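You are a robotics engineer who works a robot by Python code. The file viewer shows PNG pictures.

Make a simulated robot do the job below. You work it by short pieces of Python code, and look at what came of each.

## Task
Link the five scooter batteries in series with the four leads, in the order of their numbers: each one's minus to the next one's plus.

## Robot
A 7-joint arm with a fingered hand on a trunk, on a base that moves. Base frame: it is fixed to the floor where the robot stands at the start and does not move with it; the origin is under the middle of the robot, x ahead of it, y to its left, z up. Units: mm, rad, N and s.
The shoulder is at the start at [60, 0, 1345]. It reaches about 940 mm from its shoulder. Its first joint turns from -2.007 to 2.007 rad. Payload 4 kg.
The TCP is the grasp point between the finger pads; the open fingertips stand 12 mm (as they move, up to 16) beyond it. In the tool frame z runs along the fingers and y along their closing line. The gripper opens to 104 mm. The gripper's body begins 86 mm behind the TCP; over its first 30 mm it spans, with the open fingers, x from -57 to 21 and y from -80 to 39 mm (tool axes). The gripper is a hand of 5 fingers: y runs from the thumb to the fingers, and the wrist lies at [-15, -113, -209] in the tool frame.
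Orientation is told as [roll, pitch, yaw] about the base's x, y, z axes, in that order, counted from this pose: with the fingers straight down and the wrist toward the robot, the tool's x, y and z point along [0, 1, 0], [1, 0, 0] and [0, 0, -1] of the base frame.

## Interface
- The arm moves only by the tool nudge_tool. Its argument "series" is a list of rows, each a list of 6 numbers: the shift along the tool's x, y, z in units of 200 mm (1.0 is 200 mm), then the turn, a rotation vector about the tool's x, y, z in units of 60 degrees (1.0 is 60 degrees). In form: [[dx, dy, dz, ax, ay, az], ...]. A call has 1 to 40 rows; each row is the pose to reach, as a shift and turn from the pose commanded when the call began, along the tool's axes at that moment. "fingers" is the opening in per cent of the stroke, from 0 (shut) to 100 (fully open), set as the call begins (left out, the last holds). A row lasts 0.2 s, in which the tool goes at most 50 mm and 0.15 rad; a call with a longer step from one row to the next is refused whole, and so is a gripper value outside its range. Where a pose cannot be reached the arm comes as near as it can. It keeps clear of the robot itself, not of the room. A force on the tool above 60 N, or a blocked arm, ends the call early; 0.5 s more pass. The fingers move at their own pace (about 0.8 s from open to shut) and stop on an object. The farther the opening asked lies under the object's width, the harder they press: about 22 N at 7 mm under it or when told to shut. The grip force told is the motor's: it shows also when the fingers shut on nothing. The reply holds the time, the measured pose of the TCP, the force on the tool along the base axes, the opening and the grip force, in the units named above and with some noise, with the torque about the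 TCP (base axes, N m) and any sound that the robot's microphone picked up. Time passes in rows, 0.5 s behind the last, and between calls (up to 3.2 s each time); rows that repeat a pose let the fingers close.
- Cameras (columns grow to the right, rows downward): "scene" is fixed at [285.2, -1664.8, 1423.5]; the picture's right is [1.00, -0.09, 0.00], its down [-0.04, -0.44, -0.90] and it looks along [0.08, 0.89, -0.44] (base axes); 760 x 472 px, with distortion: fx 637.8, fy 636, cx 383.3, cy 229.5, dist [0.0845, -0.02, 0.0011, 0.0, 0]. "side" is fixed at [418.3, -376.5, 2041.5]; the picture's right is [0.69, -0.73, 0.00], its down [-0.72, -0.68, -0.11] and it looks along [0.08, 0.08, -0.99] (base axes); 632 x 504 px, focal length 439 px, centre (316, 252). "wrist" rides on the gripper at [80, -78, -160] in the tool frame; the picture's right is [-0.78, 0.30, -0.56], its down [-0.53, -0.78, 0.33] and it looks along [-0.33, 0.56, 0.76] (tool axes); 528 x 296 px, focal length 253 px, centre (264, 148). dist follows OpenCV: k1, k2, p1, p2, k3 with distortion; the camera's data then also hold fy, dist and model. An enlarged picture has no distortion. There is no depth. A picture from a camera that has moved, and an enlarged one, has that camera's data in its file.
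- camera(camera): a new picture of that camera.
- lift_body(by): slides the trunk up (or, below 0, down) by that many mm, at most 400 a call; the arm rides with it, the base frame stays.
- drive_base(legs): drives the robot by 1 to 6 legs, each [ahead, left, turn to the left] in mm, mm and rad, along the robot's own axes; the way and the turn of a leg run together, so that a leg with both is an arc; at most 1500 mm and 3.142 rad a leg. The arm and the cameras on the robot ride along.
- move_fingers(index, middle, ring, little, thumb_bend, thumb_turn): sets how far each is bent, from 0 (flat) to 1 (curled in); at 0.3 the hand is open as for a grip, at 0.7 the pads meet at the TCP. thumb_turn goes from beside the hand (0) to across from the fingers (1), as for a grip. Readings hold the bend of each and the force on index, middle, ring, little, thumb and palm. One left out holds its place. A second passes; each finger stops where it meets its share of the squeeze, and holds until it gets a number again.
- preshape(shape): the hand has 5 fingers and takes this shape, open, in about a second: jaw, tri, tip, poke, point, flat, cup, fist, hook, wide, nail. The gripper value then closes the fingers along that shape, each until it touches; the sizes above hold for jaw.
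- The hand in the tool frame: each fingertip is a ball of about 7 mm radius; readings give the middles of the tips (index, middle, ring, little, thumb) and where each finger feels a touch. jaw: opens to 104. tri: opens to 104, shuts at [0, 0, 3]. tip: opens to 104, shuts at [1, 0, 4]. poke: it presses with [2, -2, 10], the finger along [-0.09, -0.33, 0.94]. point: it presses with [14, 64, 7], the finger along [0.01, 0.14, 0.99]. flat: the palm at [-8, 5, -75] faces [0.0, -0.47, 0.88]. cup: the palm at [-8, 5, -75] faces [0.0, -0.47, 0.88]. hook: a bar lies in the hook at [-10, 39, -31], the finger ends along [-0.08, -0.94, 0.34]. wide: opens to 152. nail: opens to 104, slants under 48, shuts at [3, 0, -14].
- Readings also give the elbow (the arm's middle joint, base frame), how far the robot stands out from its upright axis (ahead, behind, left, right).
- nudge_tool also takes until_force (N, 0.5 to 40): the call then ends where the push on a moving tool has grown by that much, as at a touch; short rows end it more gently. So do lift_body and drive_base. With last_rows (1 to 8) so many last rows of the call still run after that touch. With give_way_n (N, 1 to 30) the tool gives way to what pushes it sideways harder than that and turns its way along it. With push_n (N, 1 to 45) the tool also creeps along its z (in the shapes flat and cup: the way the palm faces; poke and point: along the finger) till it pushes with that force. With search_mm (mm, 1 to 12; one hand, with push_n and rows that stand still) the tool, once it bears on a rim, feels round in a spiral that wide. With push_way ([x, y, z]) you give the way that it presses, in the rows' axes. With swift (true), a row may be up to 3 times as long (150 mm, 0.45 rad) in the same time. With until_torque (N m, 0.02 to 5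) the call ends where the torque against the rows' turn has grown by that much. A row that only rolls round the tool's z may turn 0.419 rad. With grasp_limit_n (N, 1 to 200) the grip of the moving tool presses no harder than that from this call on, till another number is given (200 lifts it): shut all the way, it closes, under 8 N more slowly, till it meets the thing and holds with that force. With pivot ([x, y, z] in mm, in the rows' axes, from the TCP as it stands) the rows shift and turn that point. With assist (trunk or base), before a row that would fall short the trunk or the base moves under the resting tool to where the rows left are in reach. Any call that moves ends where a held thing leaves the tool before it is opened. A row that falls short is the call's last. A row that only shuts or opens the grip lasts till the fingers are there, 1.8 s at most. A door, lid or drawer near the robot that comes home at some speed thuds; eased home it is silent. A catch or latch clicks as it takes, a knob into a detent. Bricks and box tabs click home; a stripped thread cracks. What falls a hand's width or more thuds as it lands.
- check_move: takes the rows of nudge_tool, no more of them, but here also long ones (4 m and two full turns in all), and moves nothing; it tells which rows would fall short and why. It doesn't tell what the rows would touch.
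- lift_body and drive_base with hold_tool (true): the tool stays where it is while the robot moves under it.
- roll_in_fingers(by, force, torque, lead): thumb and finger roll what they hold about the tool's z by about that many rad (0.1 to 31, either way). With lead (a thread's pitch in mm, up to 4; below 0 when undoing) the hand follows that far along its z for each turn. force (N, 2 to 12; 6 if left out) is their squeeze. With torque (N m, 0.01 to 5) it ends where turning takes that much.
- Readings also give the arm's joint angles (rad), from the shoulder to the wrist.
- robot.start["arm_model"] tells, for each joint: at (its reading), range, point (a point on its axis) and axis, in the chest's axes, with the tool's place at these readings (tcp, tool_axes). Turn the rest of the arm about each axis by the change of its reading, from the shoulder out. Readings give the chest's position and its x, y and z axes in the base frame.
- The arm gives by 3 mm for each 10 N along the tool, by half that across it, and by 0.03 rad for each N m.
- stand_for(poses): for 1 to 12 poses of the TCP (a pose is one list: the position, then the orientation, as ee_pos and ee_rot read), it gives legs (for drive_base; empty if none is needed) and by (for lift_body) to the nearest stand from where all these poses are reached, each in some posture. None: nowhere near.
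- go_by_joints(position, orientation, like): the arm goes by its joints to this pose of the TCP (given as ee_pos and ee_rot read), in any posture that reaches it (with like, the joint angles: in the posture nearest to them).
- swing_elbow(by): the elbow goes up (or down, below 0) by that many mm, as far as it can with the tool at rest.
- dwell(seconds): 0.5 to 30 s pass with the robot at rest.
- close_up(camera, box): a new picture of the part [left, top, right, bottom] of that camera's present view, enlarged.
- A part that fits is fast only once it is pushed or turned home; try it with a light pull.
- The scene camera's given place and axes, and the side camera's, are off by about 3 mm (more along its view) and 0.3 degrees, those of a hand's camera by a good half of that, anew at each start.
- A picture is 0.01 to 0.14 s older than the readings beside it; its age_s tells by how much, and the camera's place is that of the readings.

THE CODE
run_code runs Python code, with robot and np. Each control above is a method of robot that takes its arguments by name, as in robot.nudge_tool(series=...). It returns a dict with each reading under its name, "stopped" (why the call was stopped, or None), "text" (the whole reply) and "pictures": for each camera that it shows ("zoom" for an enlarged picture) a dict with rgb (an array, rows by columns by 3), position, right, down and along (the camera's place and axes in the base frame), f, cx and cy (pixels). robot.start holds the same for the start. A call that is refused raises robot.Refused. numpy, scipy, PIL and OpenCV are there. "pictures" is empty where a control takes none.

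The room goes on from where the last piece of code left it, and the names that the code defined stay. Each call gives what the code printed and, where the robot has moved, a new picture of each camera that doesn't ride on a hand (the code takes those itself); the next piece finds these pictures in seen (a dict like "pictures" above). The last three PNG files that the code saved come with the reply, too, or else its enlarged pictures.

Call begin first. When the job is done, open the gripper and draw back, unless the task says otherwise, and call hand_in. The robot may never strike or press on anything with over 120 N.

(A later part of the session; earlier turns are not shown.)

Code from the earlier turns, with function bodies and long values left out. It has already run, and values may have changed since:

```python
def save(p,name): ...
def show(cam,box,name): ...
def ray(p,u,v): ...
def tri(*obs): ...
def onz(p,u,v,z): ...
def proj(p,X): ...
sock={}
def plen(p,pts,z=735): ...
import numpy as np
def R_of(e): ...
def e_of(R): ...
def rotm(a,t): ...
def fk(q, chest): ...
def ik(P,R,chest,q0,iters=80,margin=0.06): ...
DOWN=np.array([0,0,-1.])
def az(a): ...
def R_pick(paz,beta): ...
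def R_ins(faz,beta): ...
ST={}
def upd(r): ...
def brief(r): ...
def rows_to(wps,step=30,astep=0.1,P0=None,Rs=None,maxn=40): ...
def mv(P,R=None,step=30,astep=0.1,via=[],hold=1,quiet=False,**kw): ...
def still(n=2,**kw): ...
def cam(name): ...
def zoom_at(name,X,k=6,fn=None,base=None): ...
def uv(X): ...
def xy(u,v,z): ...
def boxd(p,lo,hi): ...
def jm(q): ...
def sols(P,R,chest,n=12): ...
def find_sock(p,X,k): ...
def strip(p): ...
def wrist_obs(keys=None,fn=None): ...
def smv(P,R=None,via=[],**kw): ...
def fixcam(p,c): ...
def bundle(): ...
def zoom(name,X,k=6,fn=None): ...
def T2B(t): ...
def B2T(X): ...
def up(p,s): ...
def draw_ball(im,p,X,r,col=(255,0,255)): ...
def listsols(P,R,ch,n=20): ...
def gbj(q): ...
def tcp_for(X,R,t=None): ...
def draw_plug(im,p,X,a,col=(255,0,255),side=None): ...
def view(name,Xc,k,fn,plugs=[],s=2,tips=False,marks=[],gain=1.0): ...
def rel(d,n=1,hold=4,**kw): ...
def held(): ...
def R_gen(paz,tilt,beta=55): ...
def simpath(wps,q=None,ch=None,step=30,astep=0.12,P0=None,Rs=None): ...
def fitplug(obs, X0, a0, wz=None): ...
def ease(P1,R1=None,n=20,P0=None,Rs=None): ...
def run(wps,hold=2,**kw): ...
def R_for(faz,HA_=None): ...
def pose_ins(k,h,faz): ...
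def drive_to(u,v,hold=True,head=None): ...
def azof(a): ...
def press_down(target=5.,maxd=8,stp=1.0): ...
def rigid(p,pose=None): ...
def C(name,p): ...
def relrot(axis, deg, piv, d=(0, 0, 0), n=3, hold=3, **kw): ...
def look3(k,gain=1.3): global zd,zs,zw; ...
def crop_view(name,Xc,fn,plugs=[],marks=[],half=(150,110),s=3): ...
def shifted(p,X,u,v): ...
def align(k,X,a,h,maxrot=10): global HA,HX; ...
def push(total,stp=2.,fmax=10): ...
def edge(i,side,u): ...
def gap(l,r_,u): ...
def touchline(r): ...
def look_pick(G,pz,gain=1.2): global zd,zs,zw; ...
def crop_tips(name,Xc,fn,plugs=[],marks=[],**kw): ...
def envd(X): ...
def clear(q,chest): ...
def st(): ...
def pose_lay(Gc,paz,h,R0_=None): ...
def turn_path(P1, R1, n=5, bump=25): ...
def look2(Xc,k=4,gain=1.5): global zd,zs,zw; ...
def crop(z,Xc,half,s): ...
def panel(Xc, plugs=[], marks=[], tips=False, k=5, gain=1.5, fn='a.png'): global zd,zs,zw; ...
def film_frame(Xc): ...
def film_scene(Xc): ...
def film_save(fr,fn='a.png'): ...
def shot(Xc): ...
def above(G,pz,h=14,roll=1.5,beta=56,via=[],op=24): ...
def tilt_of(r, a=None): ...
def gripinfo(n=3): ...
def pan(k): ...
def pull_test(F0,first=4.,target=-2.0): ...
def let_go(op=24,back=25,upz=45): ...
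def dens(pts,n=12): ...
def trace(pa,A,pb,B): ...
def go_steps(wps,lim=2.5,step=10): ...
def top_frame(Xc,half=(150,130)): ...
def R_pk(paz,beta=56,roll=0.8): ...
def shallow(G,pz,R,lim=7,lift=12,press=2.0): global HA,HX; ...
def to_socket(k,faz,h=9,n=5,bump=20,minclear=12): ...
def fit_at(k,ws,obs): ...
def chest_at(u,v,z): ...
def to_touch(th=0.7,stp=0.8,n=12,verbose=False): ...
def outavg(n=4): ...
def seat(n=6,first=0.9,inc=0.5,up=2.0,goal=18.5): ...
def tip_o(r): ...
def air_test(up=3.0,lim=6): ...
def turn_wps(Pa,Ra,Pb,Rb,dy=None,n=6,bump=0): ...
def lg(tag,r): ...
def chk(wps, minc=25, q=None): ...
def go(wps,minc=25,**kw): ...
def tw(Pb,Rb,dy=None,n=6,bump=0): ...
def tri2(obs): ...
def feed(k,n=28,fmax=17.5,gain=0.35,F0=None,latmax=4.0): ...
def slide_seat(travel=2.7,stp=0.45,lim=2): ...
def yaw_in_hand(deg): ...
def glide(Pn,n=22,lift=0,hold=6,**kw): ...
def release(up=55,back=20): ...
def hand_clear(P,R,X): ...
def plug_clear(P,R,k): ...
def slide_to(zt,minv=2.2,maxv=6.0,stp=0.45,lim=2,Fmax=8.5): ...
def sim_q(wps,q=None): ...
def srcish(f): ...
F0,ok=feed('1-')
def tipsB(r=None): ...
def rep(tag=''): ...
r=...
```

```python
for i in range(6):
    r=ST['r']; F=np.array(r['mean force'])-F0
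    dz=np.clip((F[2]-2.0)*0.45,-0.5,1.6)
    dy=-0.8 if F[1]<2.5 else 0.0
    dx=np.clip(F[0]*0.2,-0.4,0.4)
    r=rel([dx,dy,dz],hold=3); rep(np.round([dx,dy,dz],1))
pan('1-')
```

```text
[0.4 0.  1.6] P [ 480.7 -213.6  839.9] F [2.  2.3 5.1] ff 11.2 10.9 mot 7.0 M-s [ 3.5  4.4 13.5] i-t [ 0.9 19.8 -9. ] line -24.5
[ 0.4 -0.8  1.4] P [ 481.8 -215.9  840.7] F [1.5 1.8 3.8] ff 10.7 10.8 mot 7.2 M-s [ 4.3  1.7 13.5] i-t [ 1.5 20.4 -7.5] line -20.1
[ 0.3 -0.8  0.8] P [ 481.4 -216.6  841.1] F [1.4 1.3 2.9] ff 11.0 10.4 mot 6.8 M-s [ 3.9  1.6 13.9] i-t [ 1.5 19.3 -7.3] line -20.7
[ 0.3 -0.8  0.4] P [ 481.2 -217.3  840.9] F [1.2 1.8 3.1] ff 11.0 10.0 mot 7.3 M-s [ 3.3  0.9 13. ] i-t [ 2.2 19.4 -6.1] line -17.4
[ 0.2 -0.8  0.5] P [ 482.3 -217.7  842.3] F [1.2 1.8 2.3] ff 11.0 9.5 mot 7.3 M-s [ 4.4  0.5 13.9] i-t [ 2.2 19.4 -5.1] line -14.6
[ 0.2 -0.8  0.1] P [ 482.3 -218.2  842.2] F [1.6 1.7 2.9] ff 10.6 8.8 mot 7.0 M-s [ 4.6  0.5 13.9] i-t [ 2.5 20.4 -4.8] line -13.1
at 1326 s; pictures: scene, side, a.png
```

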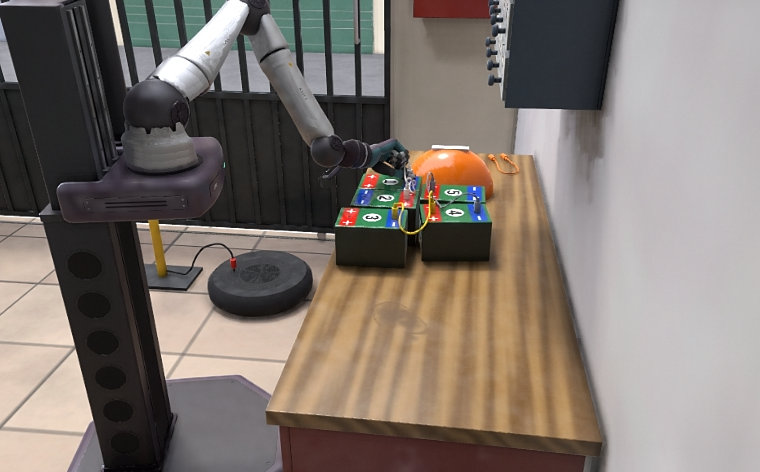

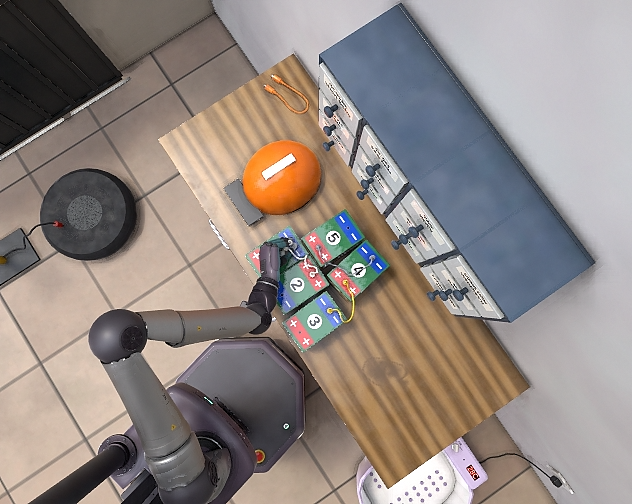

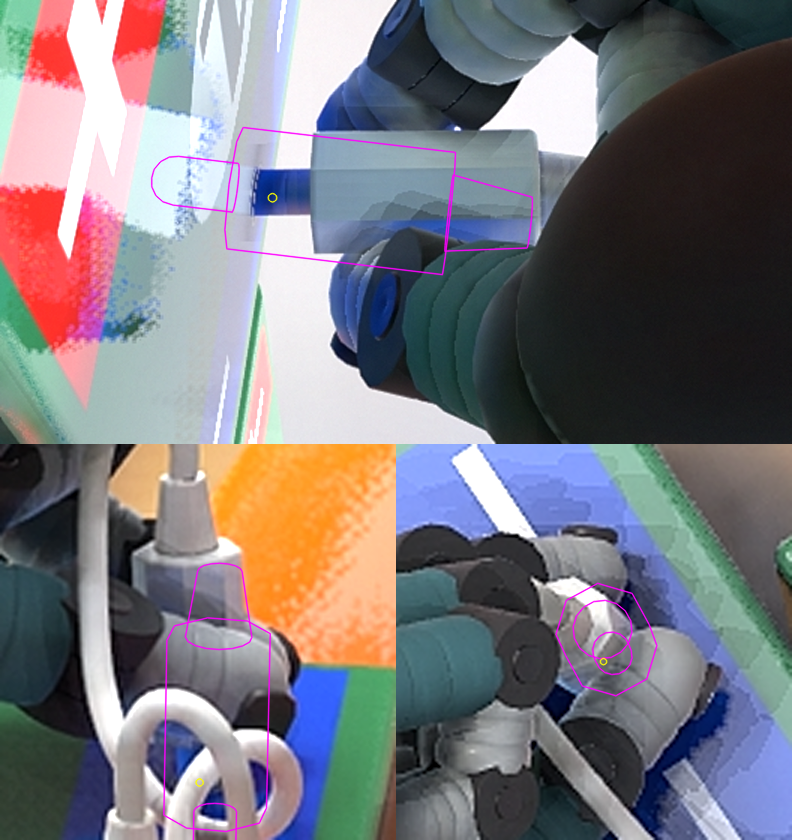

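```python
def feed2(k,Mt,n=9,dz=-1.7,fmax=17.0,lim=15,by=np.zeros(2),g=0.55):
    for i in range(n):
        r=ST['r']; a,b=tipsB(r); M=(a+b)/2-sock[k]
        d=np.clip(-g*(M[:2]-Mt),-0.9,0.9)+by
        kw=dict(grasp_limit_n=lim,fingers=0) if i==0 else {}
        r=rel([d[0],d[1],dz],hold=2,**kw); rep(np.round([d[0],d[1],dz],1))
        F=np.array(r['mean force'])-F0
        snd=[l for l in r['text'].split('\n') if 'sound' in l.lower() or 'click' in l.lower() or 'heard' in l.lower()]
        if snd: print(snd); return True
        if F[2]>fmax or np.hypot(F[0],F[1])>8: print('limit'); return False
    return False
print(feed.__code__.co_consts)
ok=feed2('1-',np.array([5.0,-1.3]),n=6,by=np.array([0,-0.2]))
pan('1-')
```

```text
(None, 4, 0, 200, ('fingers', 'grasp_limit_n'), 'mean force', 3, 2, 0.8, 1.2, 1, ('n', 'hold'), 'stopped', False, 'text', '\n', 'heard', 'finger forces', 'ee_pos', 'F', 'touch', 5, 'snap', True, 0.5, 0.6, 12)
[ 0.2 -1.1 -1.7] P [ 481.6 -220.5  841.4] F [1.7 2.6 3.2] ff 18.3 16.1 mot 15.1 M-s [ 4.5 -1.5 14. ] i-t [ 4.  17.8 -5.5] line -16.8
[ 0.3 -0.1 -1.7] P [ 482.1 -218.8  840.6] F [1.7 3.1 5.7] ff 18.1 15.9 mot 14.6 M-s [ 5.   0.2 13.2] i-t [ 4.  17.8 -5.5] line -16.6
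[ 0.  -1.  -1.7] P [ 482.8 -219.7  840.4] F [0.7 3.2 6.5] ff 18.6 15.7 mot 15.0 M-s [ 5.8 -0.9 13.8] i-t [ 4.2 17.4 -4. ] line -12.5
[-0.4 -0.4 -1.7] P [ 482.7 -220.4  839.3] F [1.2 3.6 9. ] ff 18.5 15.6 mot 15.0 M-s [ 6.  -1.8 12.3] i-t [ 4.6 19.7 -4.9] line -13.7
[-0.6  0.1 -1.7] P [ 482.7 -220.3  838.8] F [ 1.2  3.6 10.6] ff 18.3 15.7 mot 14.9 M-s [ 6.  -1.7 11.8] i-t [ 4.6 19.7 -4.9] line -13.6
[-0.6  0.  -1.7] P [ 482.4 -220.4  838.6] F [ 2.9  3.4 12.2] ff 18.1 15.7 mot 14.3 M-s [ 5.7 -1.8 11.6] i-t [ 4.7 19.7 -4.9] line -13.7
at 1330 s; pictures: scene, side, a.png
```

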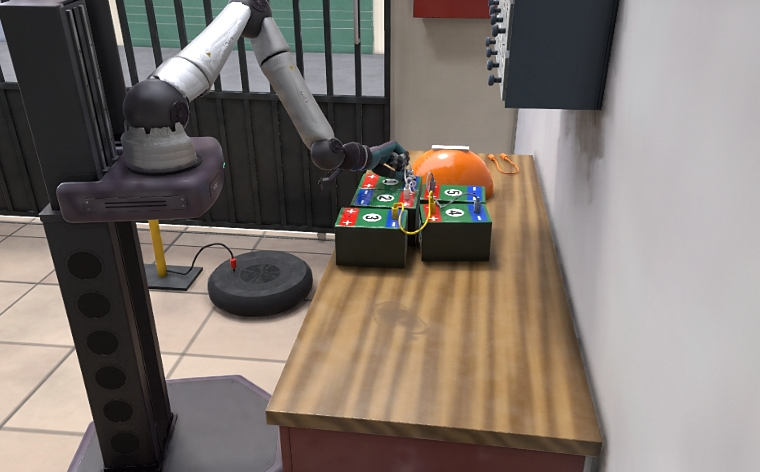

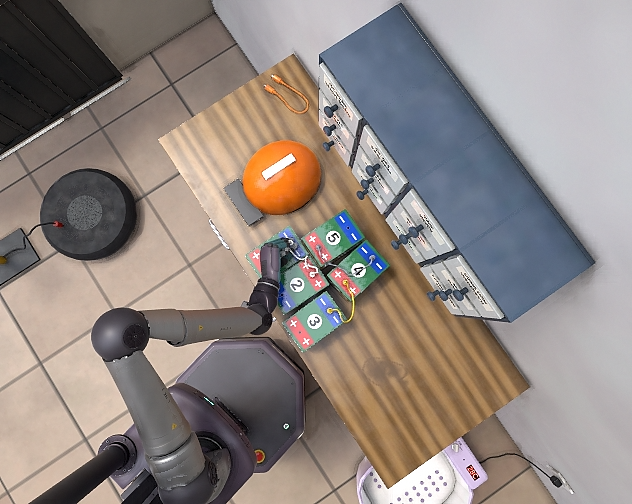

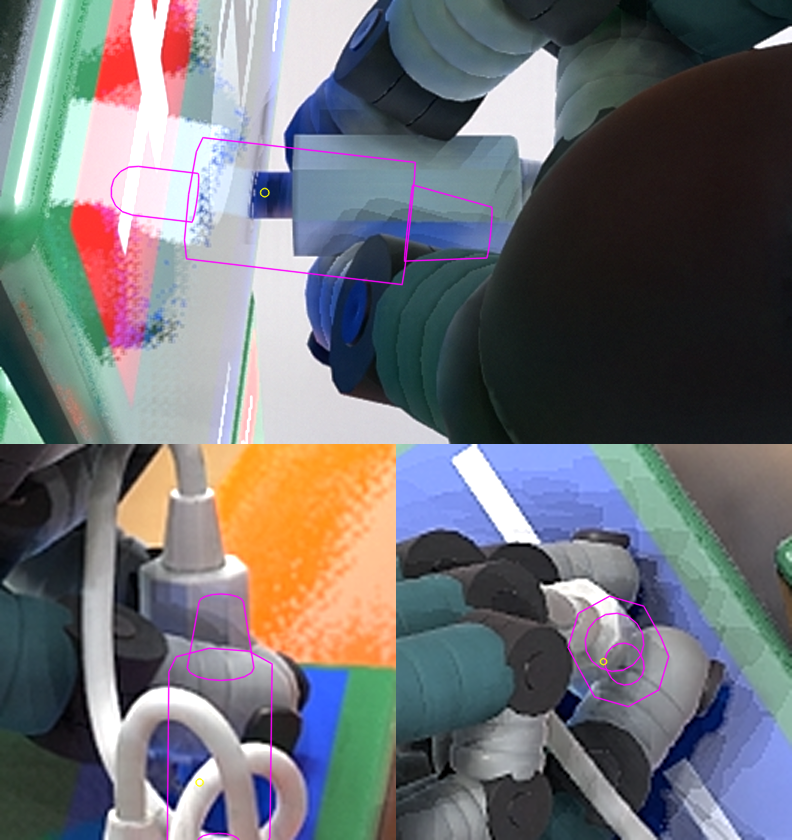

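```python
ok=feed2('1-',np.array([5.7,-2.2]),n=5,dz=-1.3,by=np.array([0,-0.15]),fmax=18,lim=17)
print(ok)
pan('1-')
```

```text
[-0.  -0.4 -1.3] P [ 481.8 -221.2  838. ] F [ 3.7  5.  14.2] ff 20.4 16.4 mot 17.1 M-s [ 5.7 -1.7 11.4] i-t [ 3.5 17.8 -5.6] line -17.2
[-0.  -0.4 -1.3] P [ 481.8 -221.4  837.5] F [ 3.8  5.1 15.2] ff 20.5 16.4 mot 17.2 M-s [ 5.7 -1.9 10.9] i-t [ 3.5 17.8 -5.5] line -17.0
[-0.  -0.3 -1.3] P [ 482.2 -219.9  835.7] F [ 4.5  4.9 15.9] ff 20.6 16.3 mot 17.1 M-s [ 5.7 -0.6  9.4] i-t [ 4.4 18.1 -6.2] line -18.2
[ 0.  -1.  -1.3] P [ 481.9 -220.8  834. ] F [ 3.4  4.8 16.6] ff 25.1 15.9 mot 16.7 M-s [ 5.4 -1.4  7.7] i-t [ 4.4 18.2 -6.1] line -18.1
[ 0.2 -0.6 -1.3] P [ 481.9 -220.9  833.9] F [ 4.2  5.1 17.4] ff 26.2 15.9 mot 17.0 M-s [ 5.4 -1.5  7.6] i-t [ 4.4 18.2 -6.1] line -18.1
False
at 1334 s; pictures: scene, side, a.png
```

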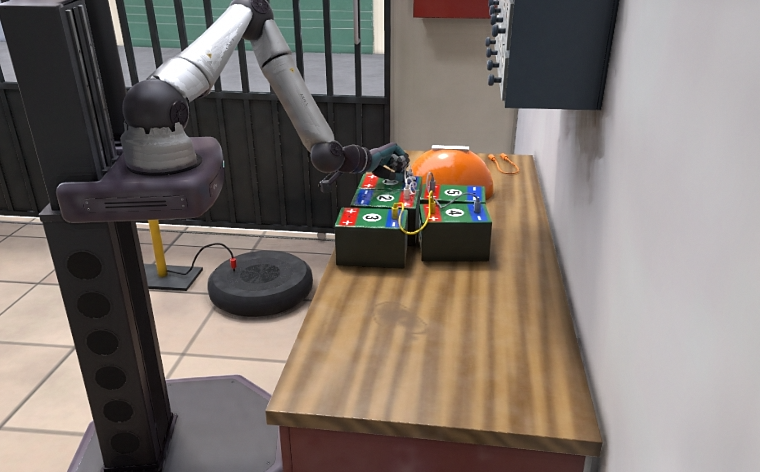

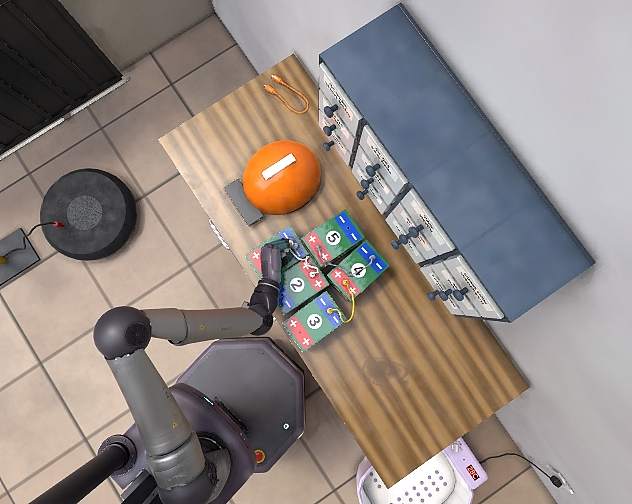

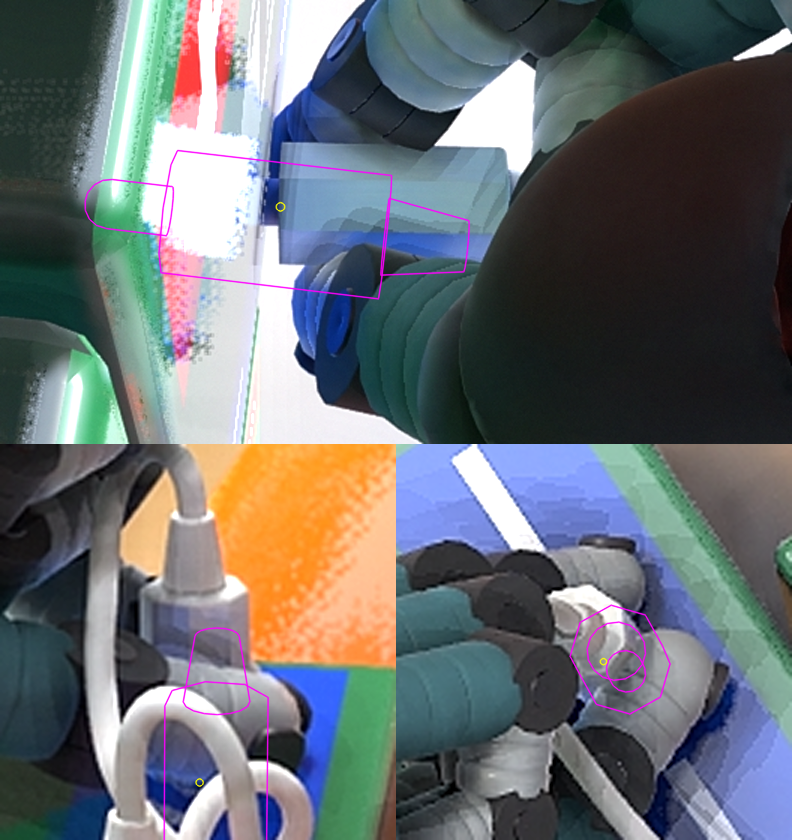

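```python
for i in range(9):
    r=ST['r']; F=np.array(r['mean force'])-F0
    if abs(F[2]-0.5)<1.0 and np.hypot(F[0],F[1])<1.3: break
    dz=np.clip((F[2]-0.3)*0.45,-0.5,3.0)
    d=np.clip(F[:2]*0.25,-0.8,0.8)
    kw=dict(grasp_limit_n=8,fingers=0) if i==2 else {}
    r=rel([d[0],d[1],dz],hold=2,**kw); rep(np.round([d[0],d[1],dz],1))
pan('1-')
```

```text
[0.8 0.8 3. ] P [ 482.1 -220.8  834.2] F [ 2.6  4.6 14.4] ff 22.8 16.3 mot 16.9 M-s [ 6.2 -1.6  7.4] i-t [ 3.2 18.5 -5.2] line -15.6
[0.6 0.8 3. ] P [ 482.  -221.3  835.7] F [2.5 4.  8.1] ff 21.1 16.4 mot 17.2 M-s [ 5.5 -2.3  8.6] i-t [ 4.3 18.8 -4.8] line -14.1
[0.6 0.8 3. ] P [ 483.7 -221.4  836.4] F [3.2 1.5 6.6] ff 13.3 10.9 mot 8.2 M-s [ 7.2 -1.8  7.8] i-t [ 4.2 19.8 -3.3] line -9.4
[0.8 0.4 2.8] P [ 484.3 -220.9  837.9] F [0.7 1.3 0.7] ff 7.2 6.2 mot 3.8 M-s [ 6.3 -3.3  8.4] i-t [ 5.9 19.9 -1.4] line -3.8
[0.2 0.3 0.2] P [ 484.4 -220.9  837.9] F [1.2 1.1 1.3] ff 7.0 6.2 mot 3.5 M-s [ 6.4 -3.3  8.4] i-t [ 5.9 19.9 -1.4] line -3.8
[0.3 0.3 0.5] P [ 484.4 -220.8  838. ] F [1.4 0.6 0.7] ff 7.0 6.2 mot 3.3 M-s [ 6.4 -3.2  8.5] i-t [ 5.9 19.9 -1.4] line -3.8
[0.4 0.2 0.2] P [ 483.9 -222.5  838.3] F [0.8 0.  0.5] ff 6.7 6.0 mot 3.5 M-s [ 5.5 -4.5  8.2] i-t [ 6.6 19.1 -0.3] line -0.8
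at 1340 s; pictures: scene, side, a.png
```

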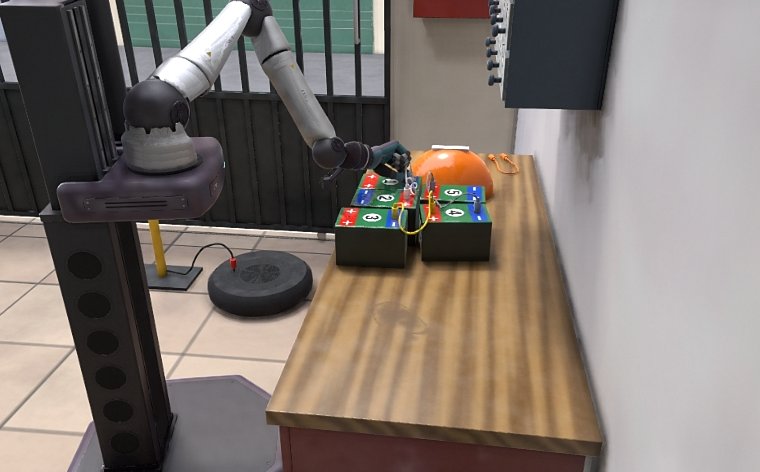

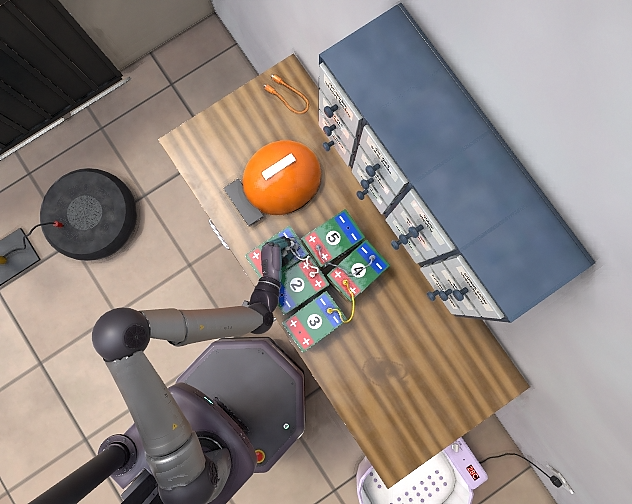

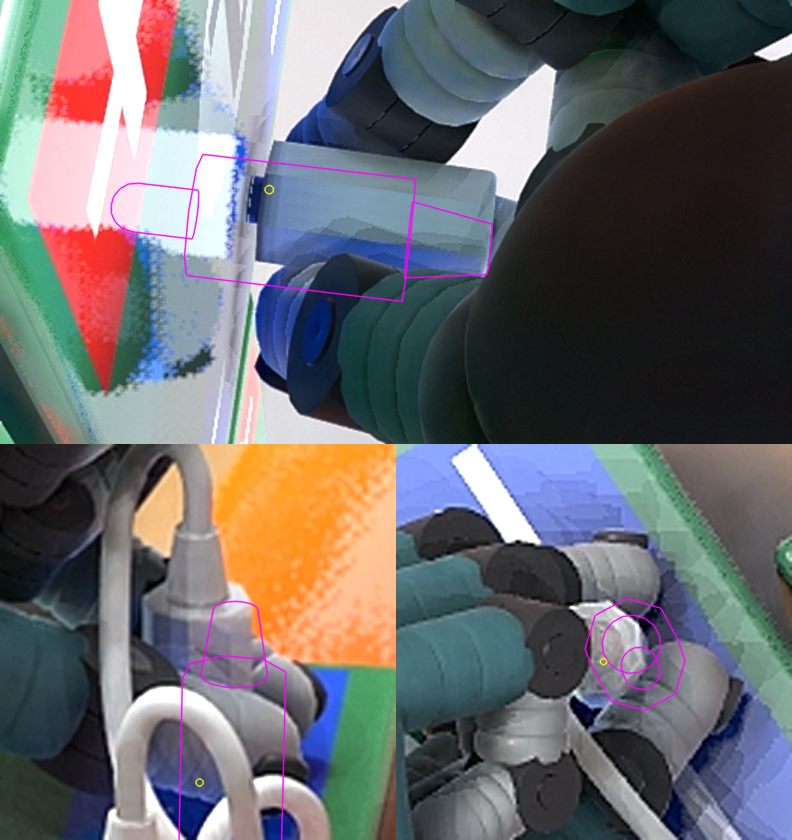

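```python
r=still(4,fingers=22); rep('open')
r=rel(np.array([481.0,-218.8,847.5])-ST['P'],n=3); rep('up')
panel(sock['1-']+[0,0,16],[(sock['1-']+[0,0,12.7+1.6],DOWN)],tips=True,k=4.5)
```

```text
open P [ 483.8 -220.6  840.4] F [0.3 0.9 3.2] ff 0.0 6.3 mot 0.0 M-s [ 3.9 -4.5 10.5] i-t [11.6 35.7  6.1] line 9.2
up P [ 481.6 -220.6  843.9] F [0.3 0.  1. ] ff 0.0 0.0 mot 0.0 M-s [ 1.4 -4.3 12.7] i-t [12.1 35.4  8.6] line 12.9
at 1344 s; pictures: scene, side, a.png
```

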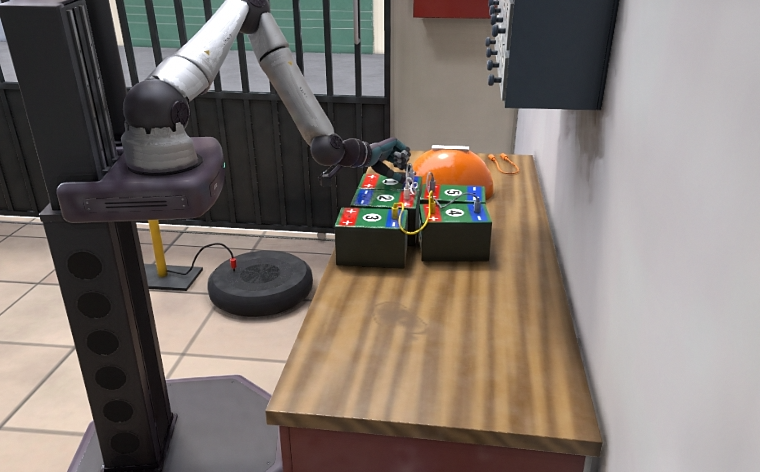

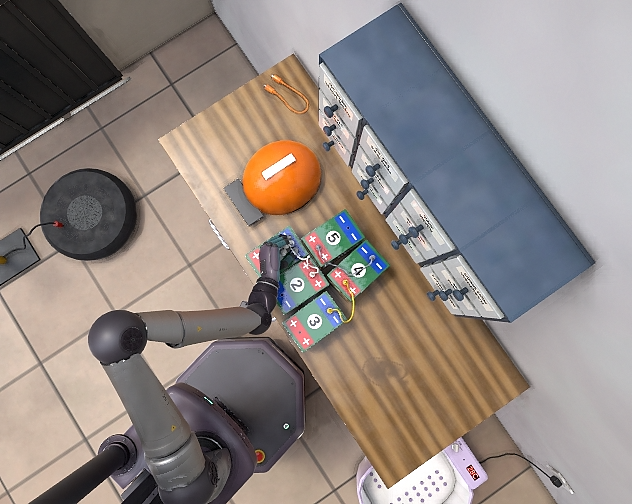

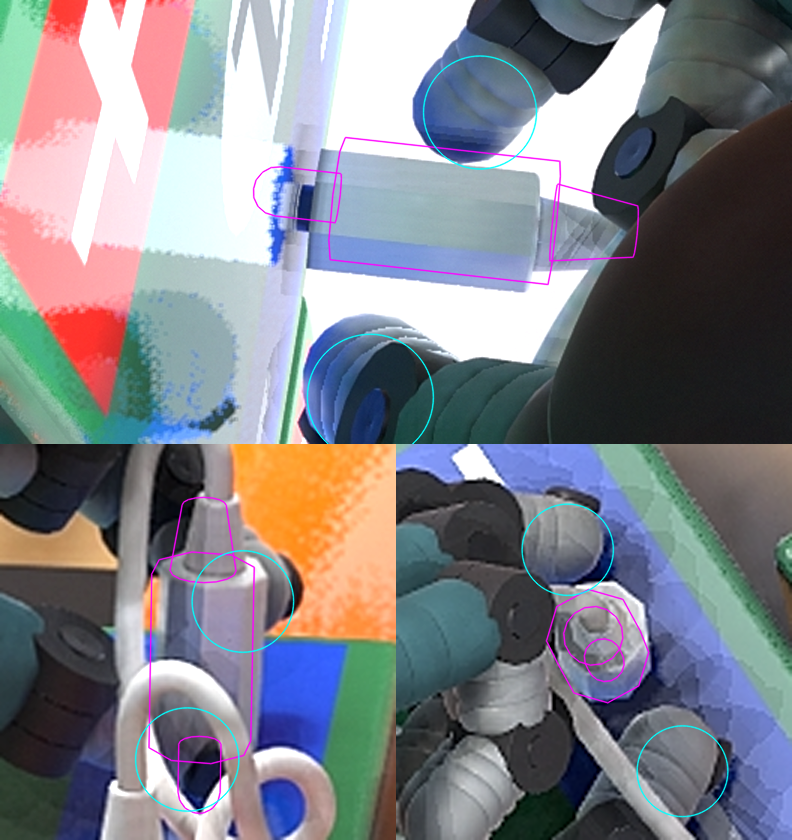

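```python
r=rel([0.8,2.3,3.5],n=2); rep('c')
r=still(6,fingers=0,grasp_limit_n=17); rep('shut')
r=still(3); rep('shut')
panel(sock['1-']+[0,0,16],[(sock['1-']+[0,0,12.7+1.6],DOWN)],tips=True,k=4.5)
```

```text
c P [ 482.3 -217.7  849. ] F [-0.2 -0.4  0.5] ff 0.0 0.0 mot 0.0 M-s [ 1.9 -1.3 18.4] i-t [12.4 35.2  7.5] line 11.3
shut P [ 482.8 -217.7  849.5] F [ 0.4 -0.2  0.9] ff 15.6 14.3 mot 17.0 M-s [ 1.9 -0.9 17.2] i-t [ 4.9 22.4  0.6] line 1.5
shut P [ 482.8 -217.8  849.5] F [ 1.1 -0.1  1.9] ff 15.7 14.3 mot 16.8 M-s [ 1.9 -1.  17.2] i-t [ 4.9 22.4  0.6] line 1.5
at 1348 s; pictures: scene, side, a.png
```

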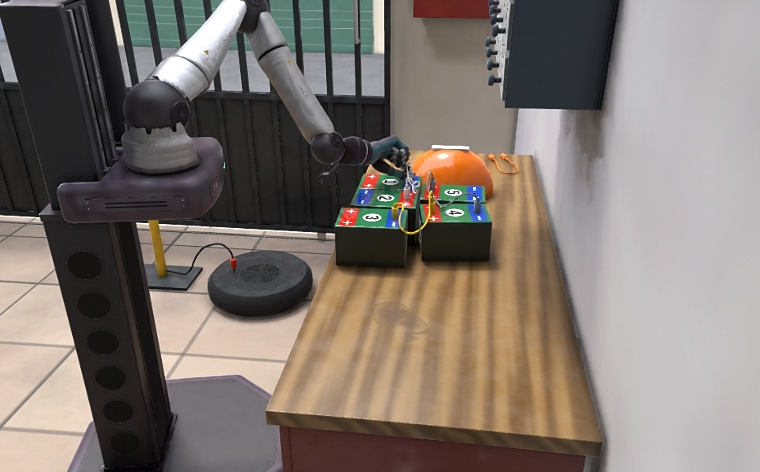

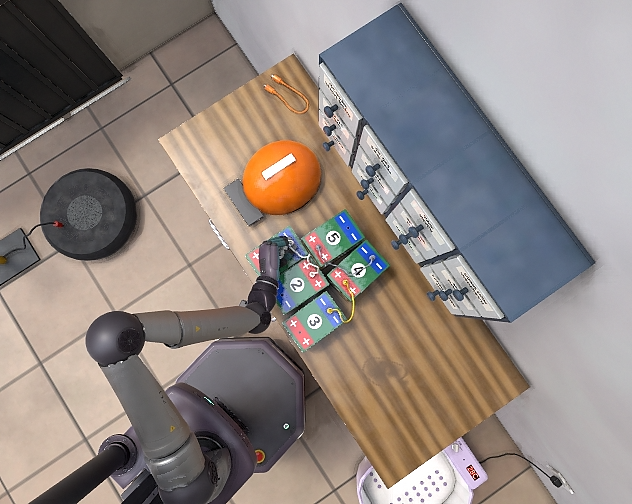

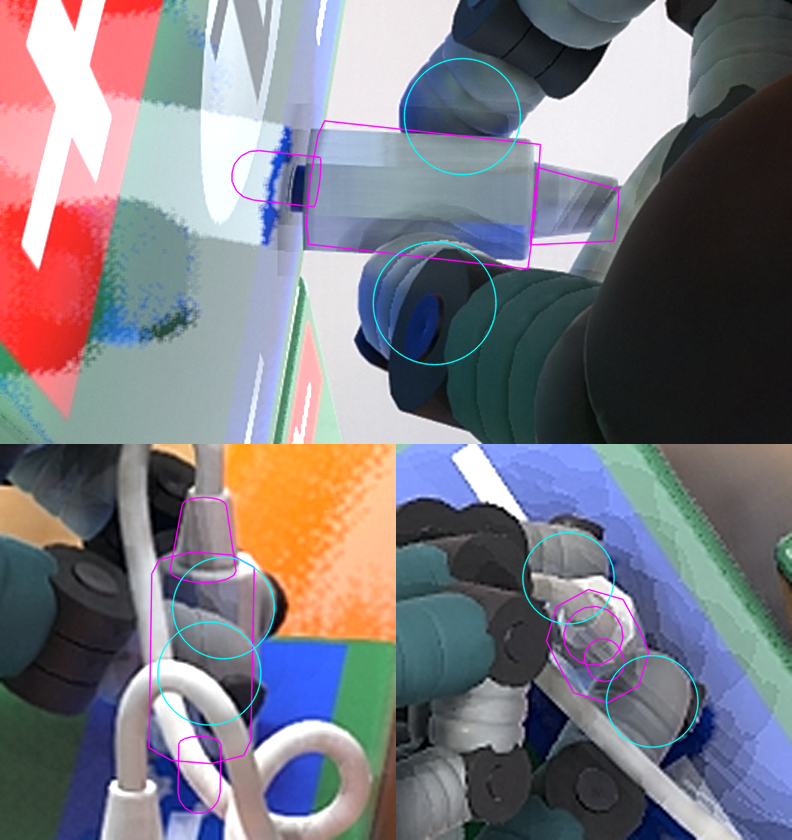

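```python
ok=feed2('1-',np.array([1.9,-1.4]),n=11,dz=-1.5,by=np.array([0,-0.1]),fmax=17.5,lim=19,g=0.4)
print(ok)
panel(sock['1-']+[0,0,16],[(sock['1-']+[0,0,12.7],DOWN)],tips=True,k=4.5)
```

```text
[ 0.  -0.3 -1.5] P [ 481.6 -218.1  848.6] F [-0.5 -0.1  0.3] ff 18.0 18.5 mot 19.2 M-s [ 1.6 -2.4 17.3] i-t [ 6.8 21.7  2.3] line 5.9
[ 0.1  0.3 -1.5] P [ 481.9 -218.2  848.1] F [-1.3 -0.4  4. ] ff 17.8 18.8 mot 18.5 M-s [ 1.3 -2.5 17.7] i-t [ 8.  21.7  0.5] line 1.3
[ 0.2  0.3 -1.5] P [ 483.5 -216.6  847.1] F [-2.1 -1.3  6.3] ff 17.4 19.2 mot 18.8 M-s [ 3.3 -0.3 16.7] i-t [ 7.1 20.6  0.4] line 1.1
[-0.6 -0.5 -1.5] P [ 483.2 -216.5  846.8] F [-0.5 -1.   7. ] ff 17.4 18.6 mot 19.2 M-s [ 3.4  0.6 16.6] i-t [ 7.3 22.1  0.9] line 2.2
[-0.6 -0.9 -1.5] P [ 481.7 -217.2  844.7] F [-0.3 -0.   9.6] ff 18.1 18.2 mot 18.9 M-s [ 2.3 -0.5 14.9] i-t [ 6.5 23.   0.1] line 0.3
[-0.2 -0.5 -1.5] P [ 482.7 -217.7  844.6] F [-0.6  0.3 10.7] ff 18.5 18.0 mot 18.5 M-s [ 3.2 -0.1 14.8] i-t [ 6.7 21.1  0.2] line 0.6
[-0.5 -0.6 -1.5] P [ 482.2 -218.4  843.4] F [ 0.4  1.5 10.9] ff 19.0 17.4 mot 18.9 M-s [ 2.7 -0.8 13.6] i-t [ 6.7 21.2  0.3] line 0.7
['heard: snap']
True
at 1353 s; pictures: scene, side, a.png
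```

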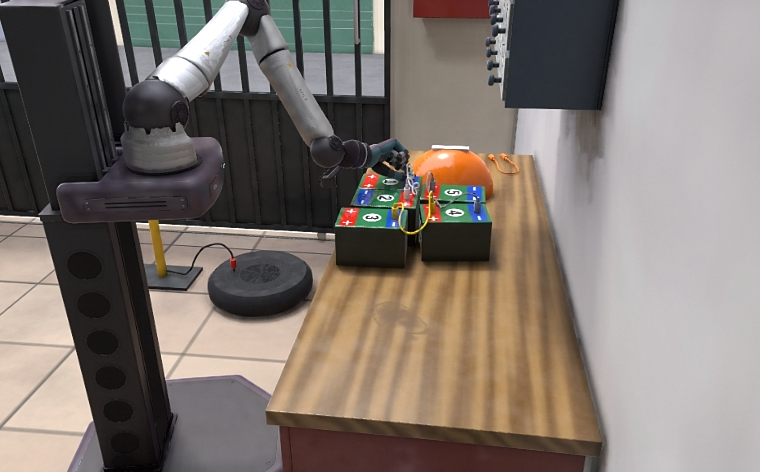

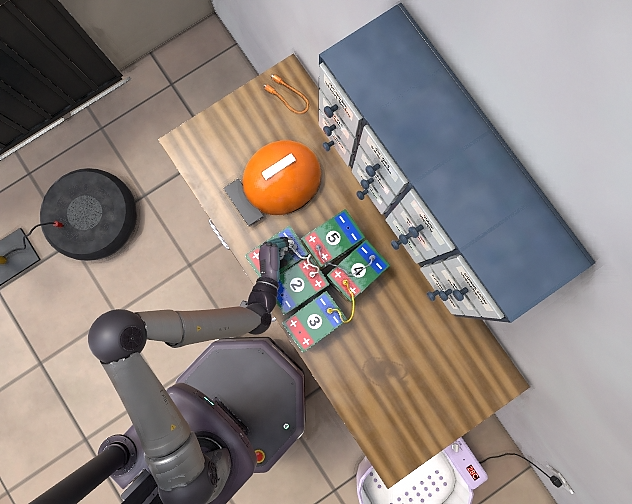

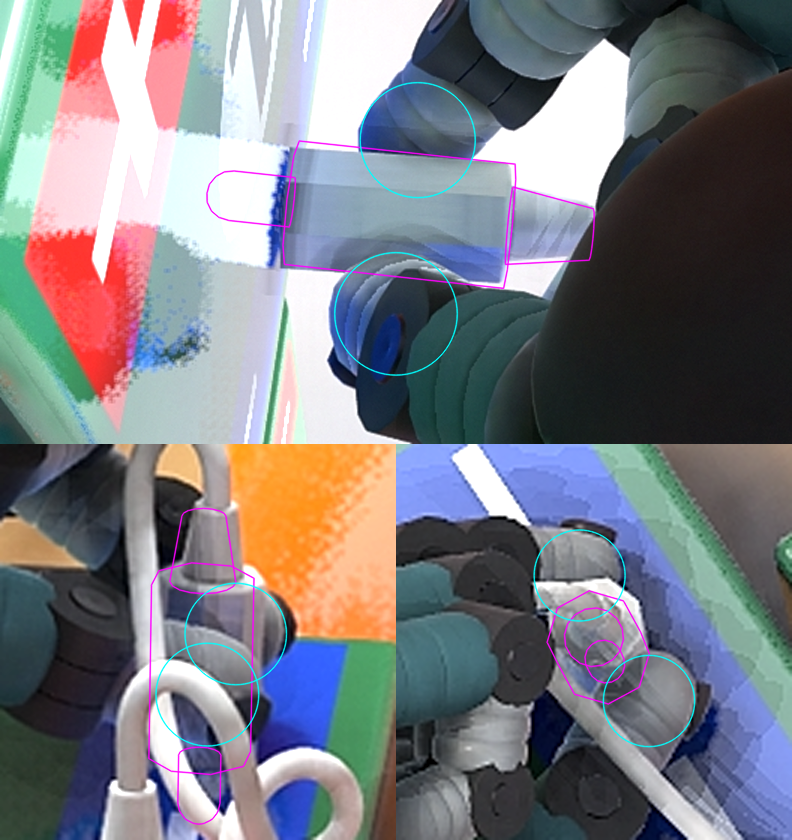

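```python
pull_test(F0)
rep('pulled')
view('wrist',sock['1-']+[0,0,16],4.5,'b.png',gain=1.5)
```

```text
pull [0.49 1.75 5.08] []
pull [1.09 1.81 2.57] []
pull [1.03 1.12 1.8 ] []
pull [1.34 0.99 0.12] []
pull [0.3  1.05 0.46] []
pull [ 0.12 -0.1  -0.04] []
pull [-0.6  -0.41 -3.68] []
pulled P [ 481.9 -218.9  846.7] F [ 0.4 -0.5 -2.4] ff 18.0 19.5 mot 19.3 M-s [ 1.2 -2.1 15. ] i-t [ 8.7 21.7  2.7] line 6.7
at 1360 s; pictures: scene, side, b.png
```

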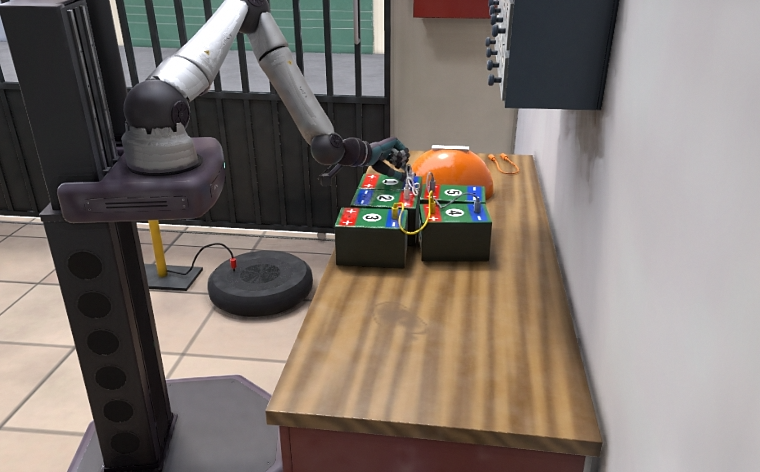

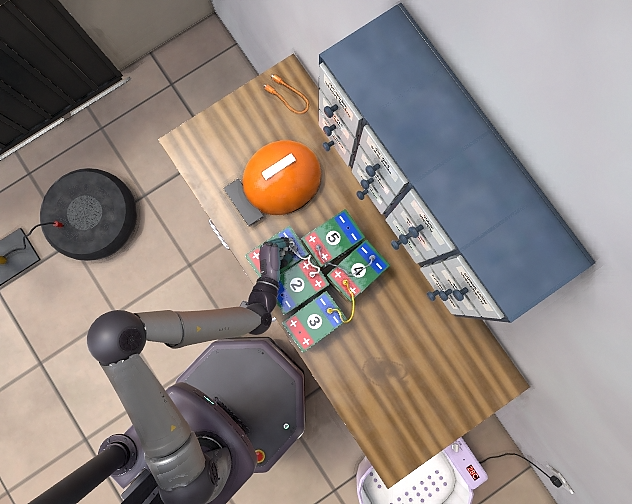

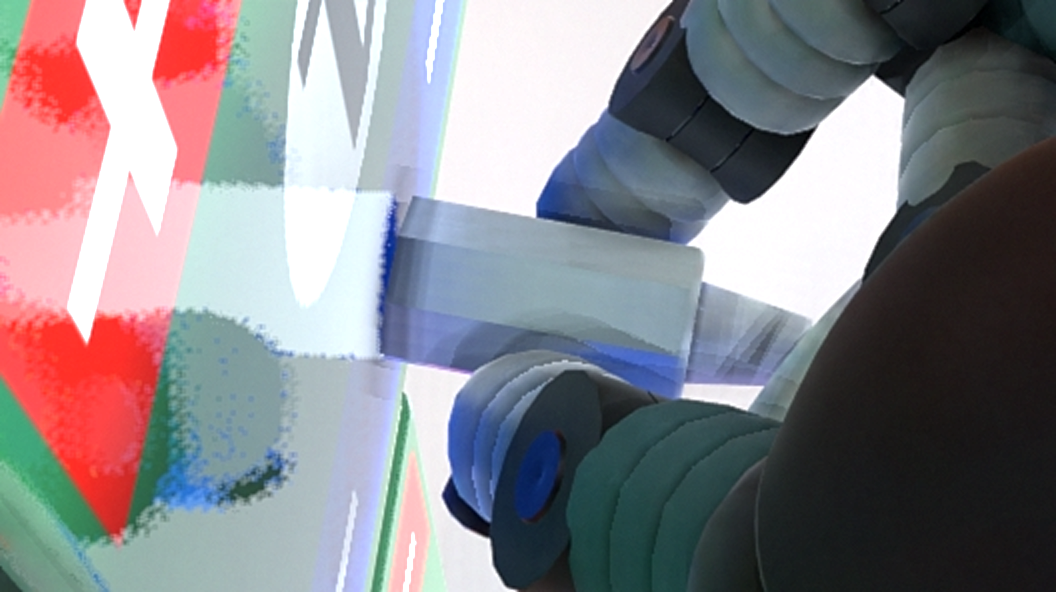

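```python
r=rel([0,0,-4.0],n=2); rep('relax')
r=still(4,fingers=22); rep('open')
fd=ST['R'][:,2].copy(); fd[2]=0; fd/=np.linalg.norm(fd); print(azof(fd))
r=rel(-fd*18+[0,0,4],n=3); rep('b1')
r=rel(-fd*32+[0,0,8],n=3); rep('b2')
view('side',xy(520,-160,840),5,'b.png')
view('scene',xy(520,-160,860),5,'c.png')
```

```text
relax P [ 479.9 -220.   845.4] F [-0.3 -0.6  2.3] ff 18.9 19.0 mot 19.0 M-s [ 0.1 -2.5 15.4] i-t [ 7.3 22.2  2.5] line 6.0
open P [ 482.  -219.2  843.9] F [0. 0. 1.] ff 0.1 0.0 mot 0.0 M-s [ 2.9 -1.7 13.3] i-t [12.5 36.3  6.5] line 9.6
-10.509217051942295
b1 P [ 463.2 -214.8  847.6] F [0.1 0.1 0.3] ff 0.1 0.1 mot 0.0 M-s [-15.9   2.7  17. ] i-t [12.5 36.3  6.5] line 9.6
b2 P [ 432.1 -211.3  856.1] F [-0.3 -0.   0.4] ff 0.0 0.0 mot 0.2 M-s [-47.    6.2  25.5] i-t [12.5 36.3  6.5] line 9.6
at 1367 s; pictures: scene, side, b.png, c.png
```

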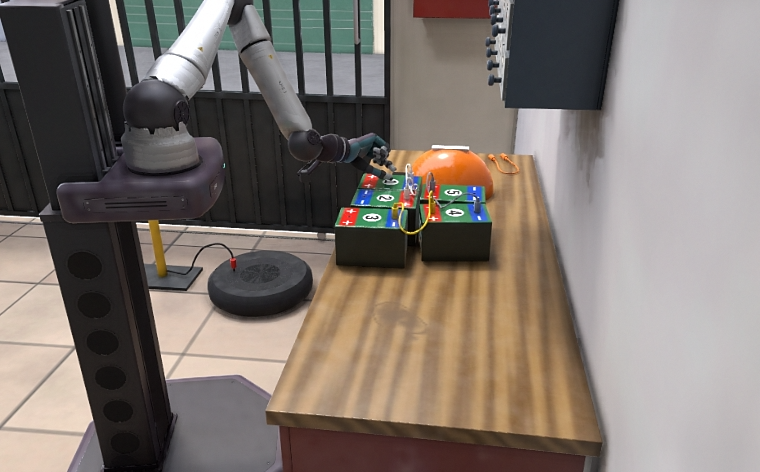

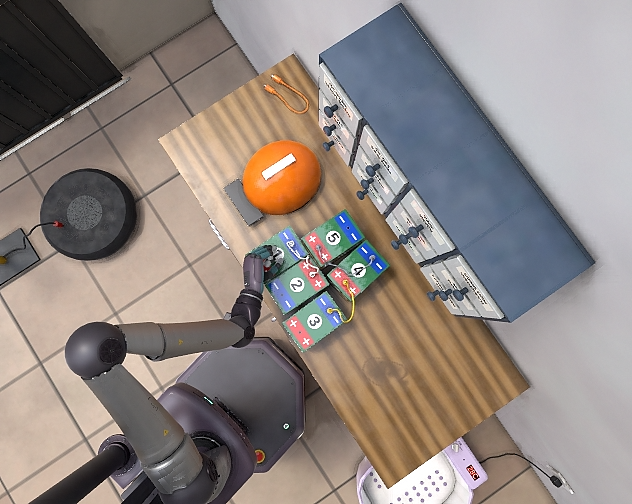

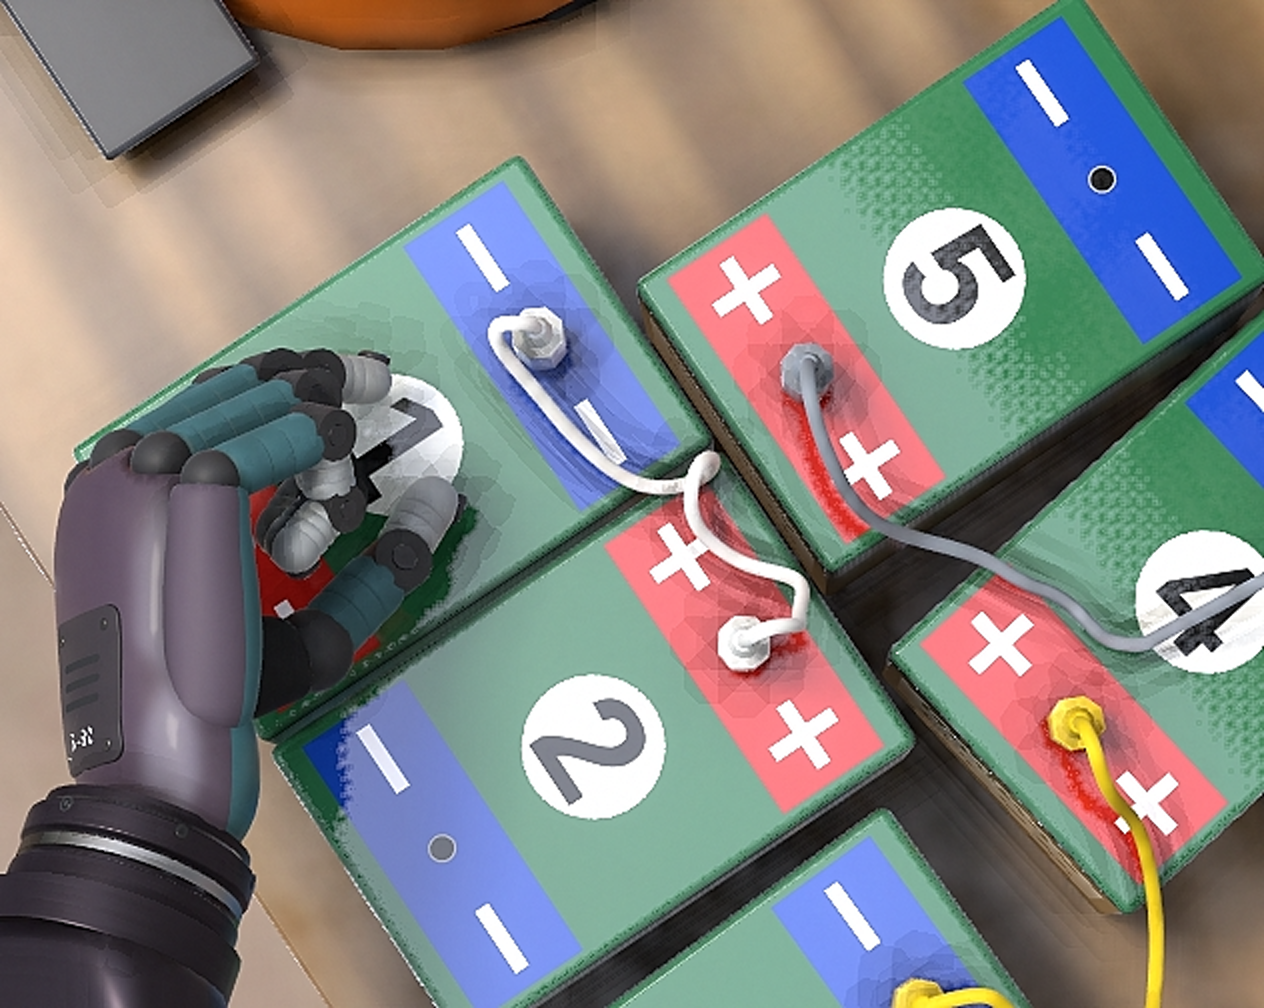

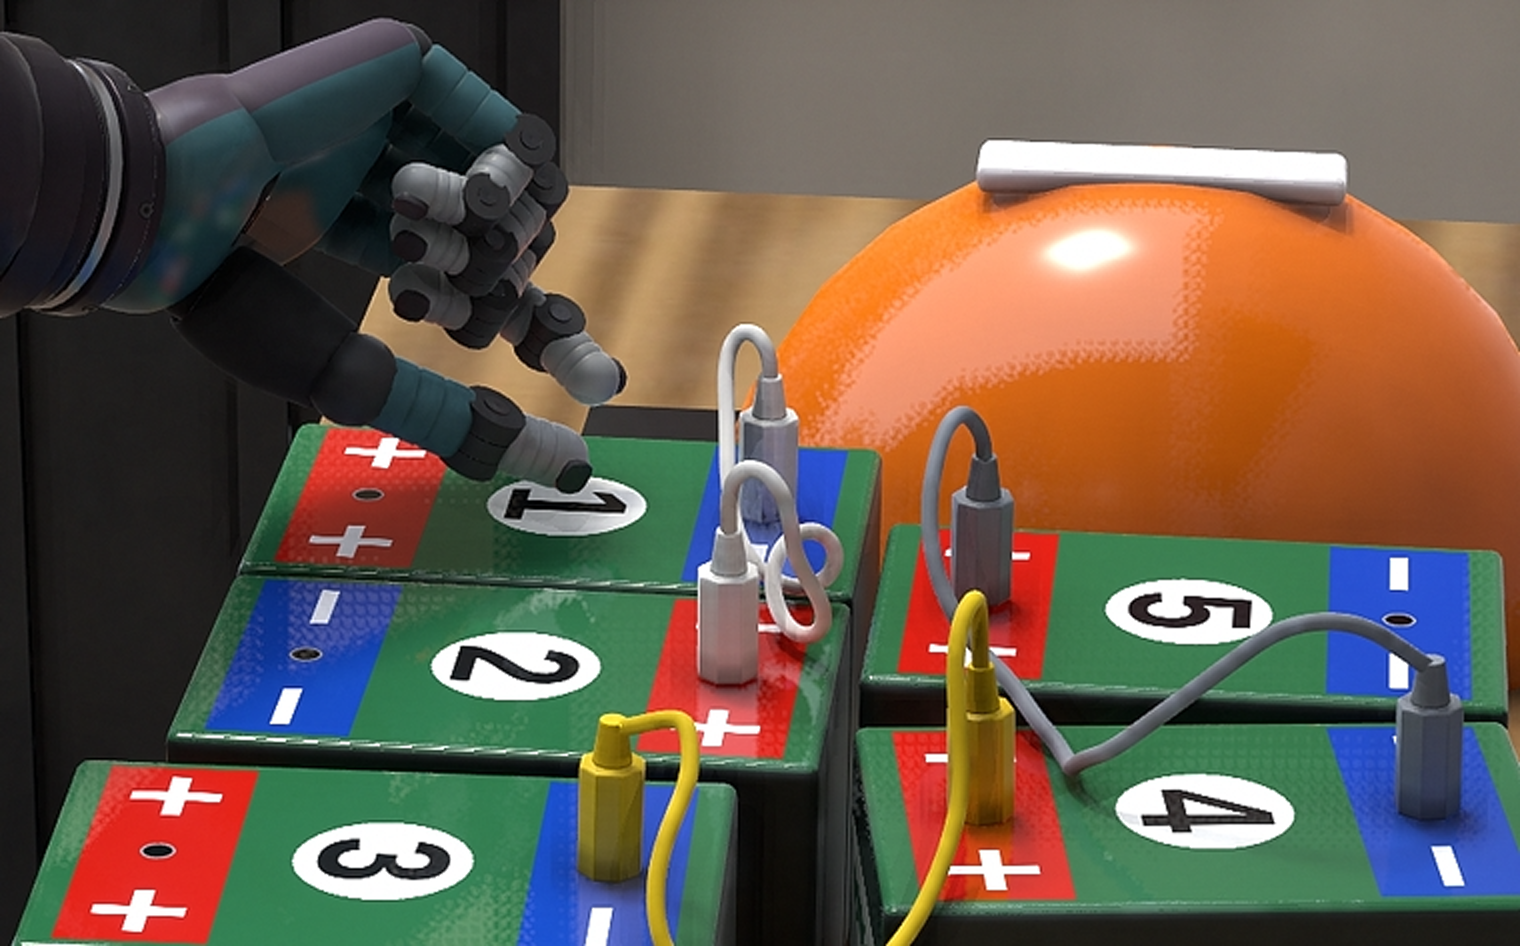

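```python
r=go([(ST['P']+[0,0,60],ST['R']),(xy(450,-200,1000),ST['R'])])
Xo=xy(818,140,738)
zs=view('scene',Xo,6,'b.png')
zd=view('side',Xo,6,'c.png')
print(type(zs))
```

```text
chk True 85 [-1.23  0.5  -1.06  2.43 -0.45 -0.97 -0.42]
go 1000.0 Fz 0.07 ff 0.0 0.0 mot 0.0 gap 22.8 None None 
<class 'dict'>
at 1369 s; pictures: scene, side, b.png, c.png
```

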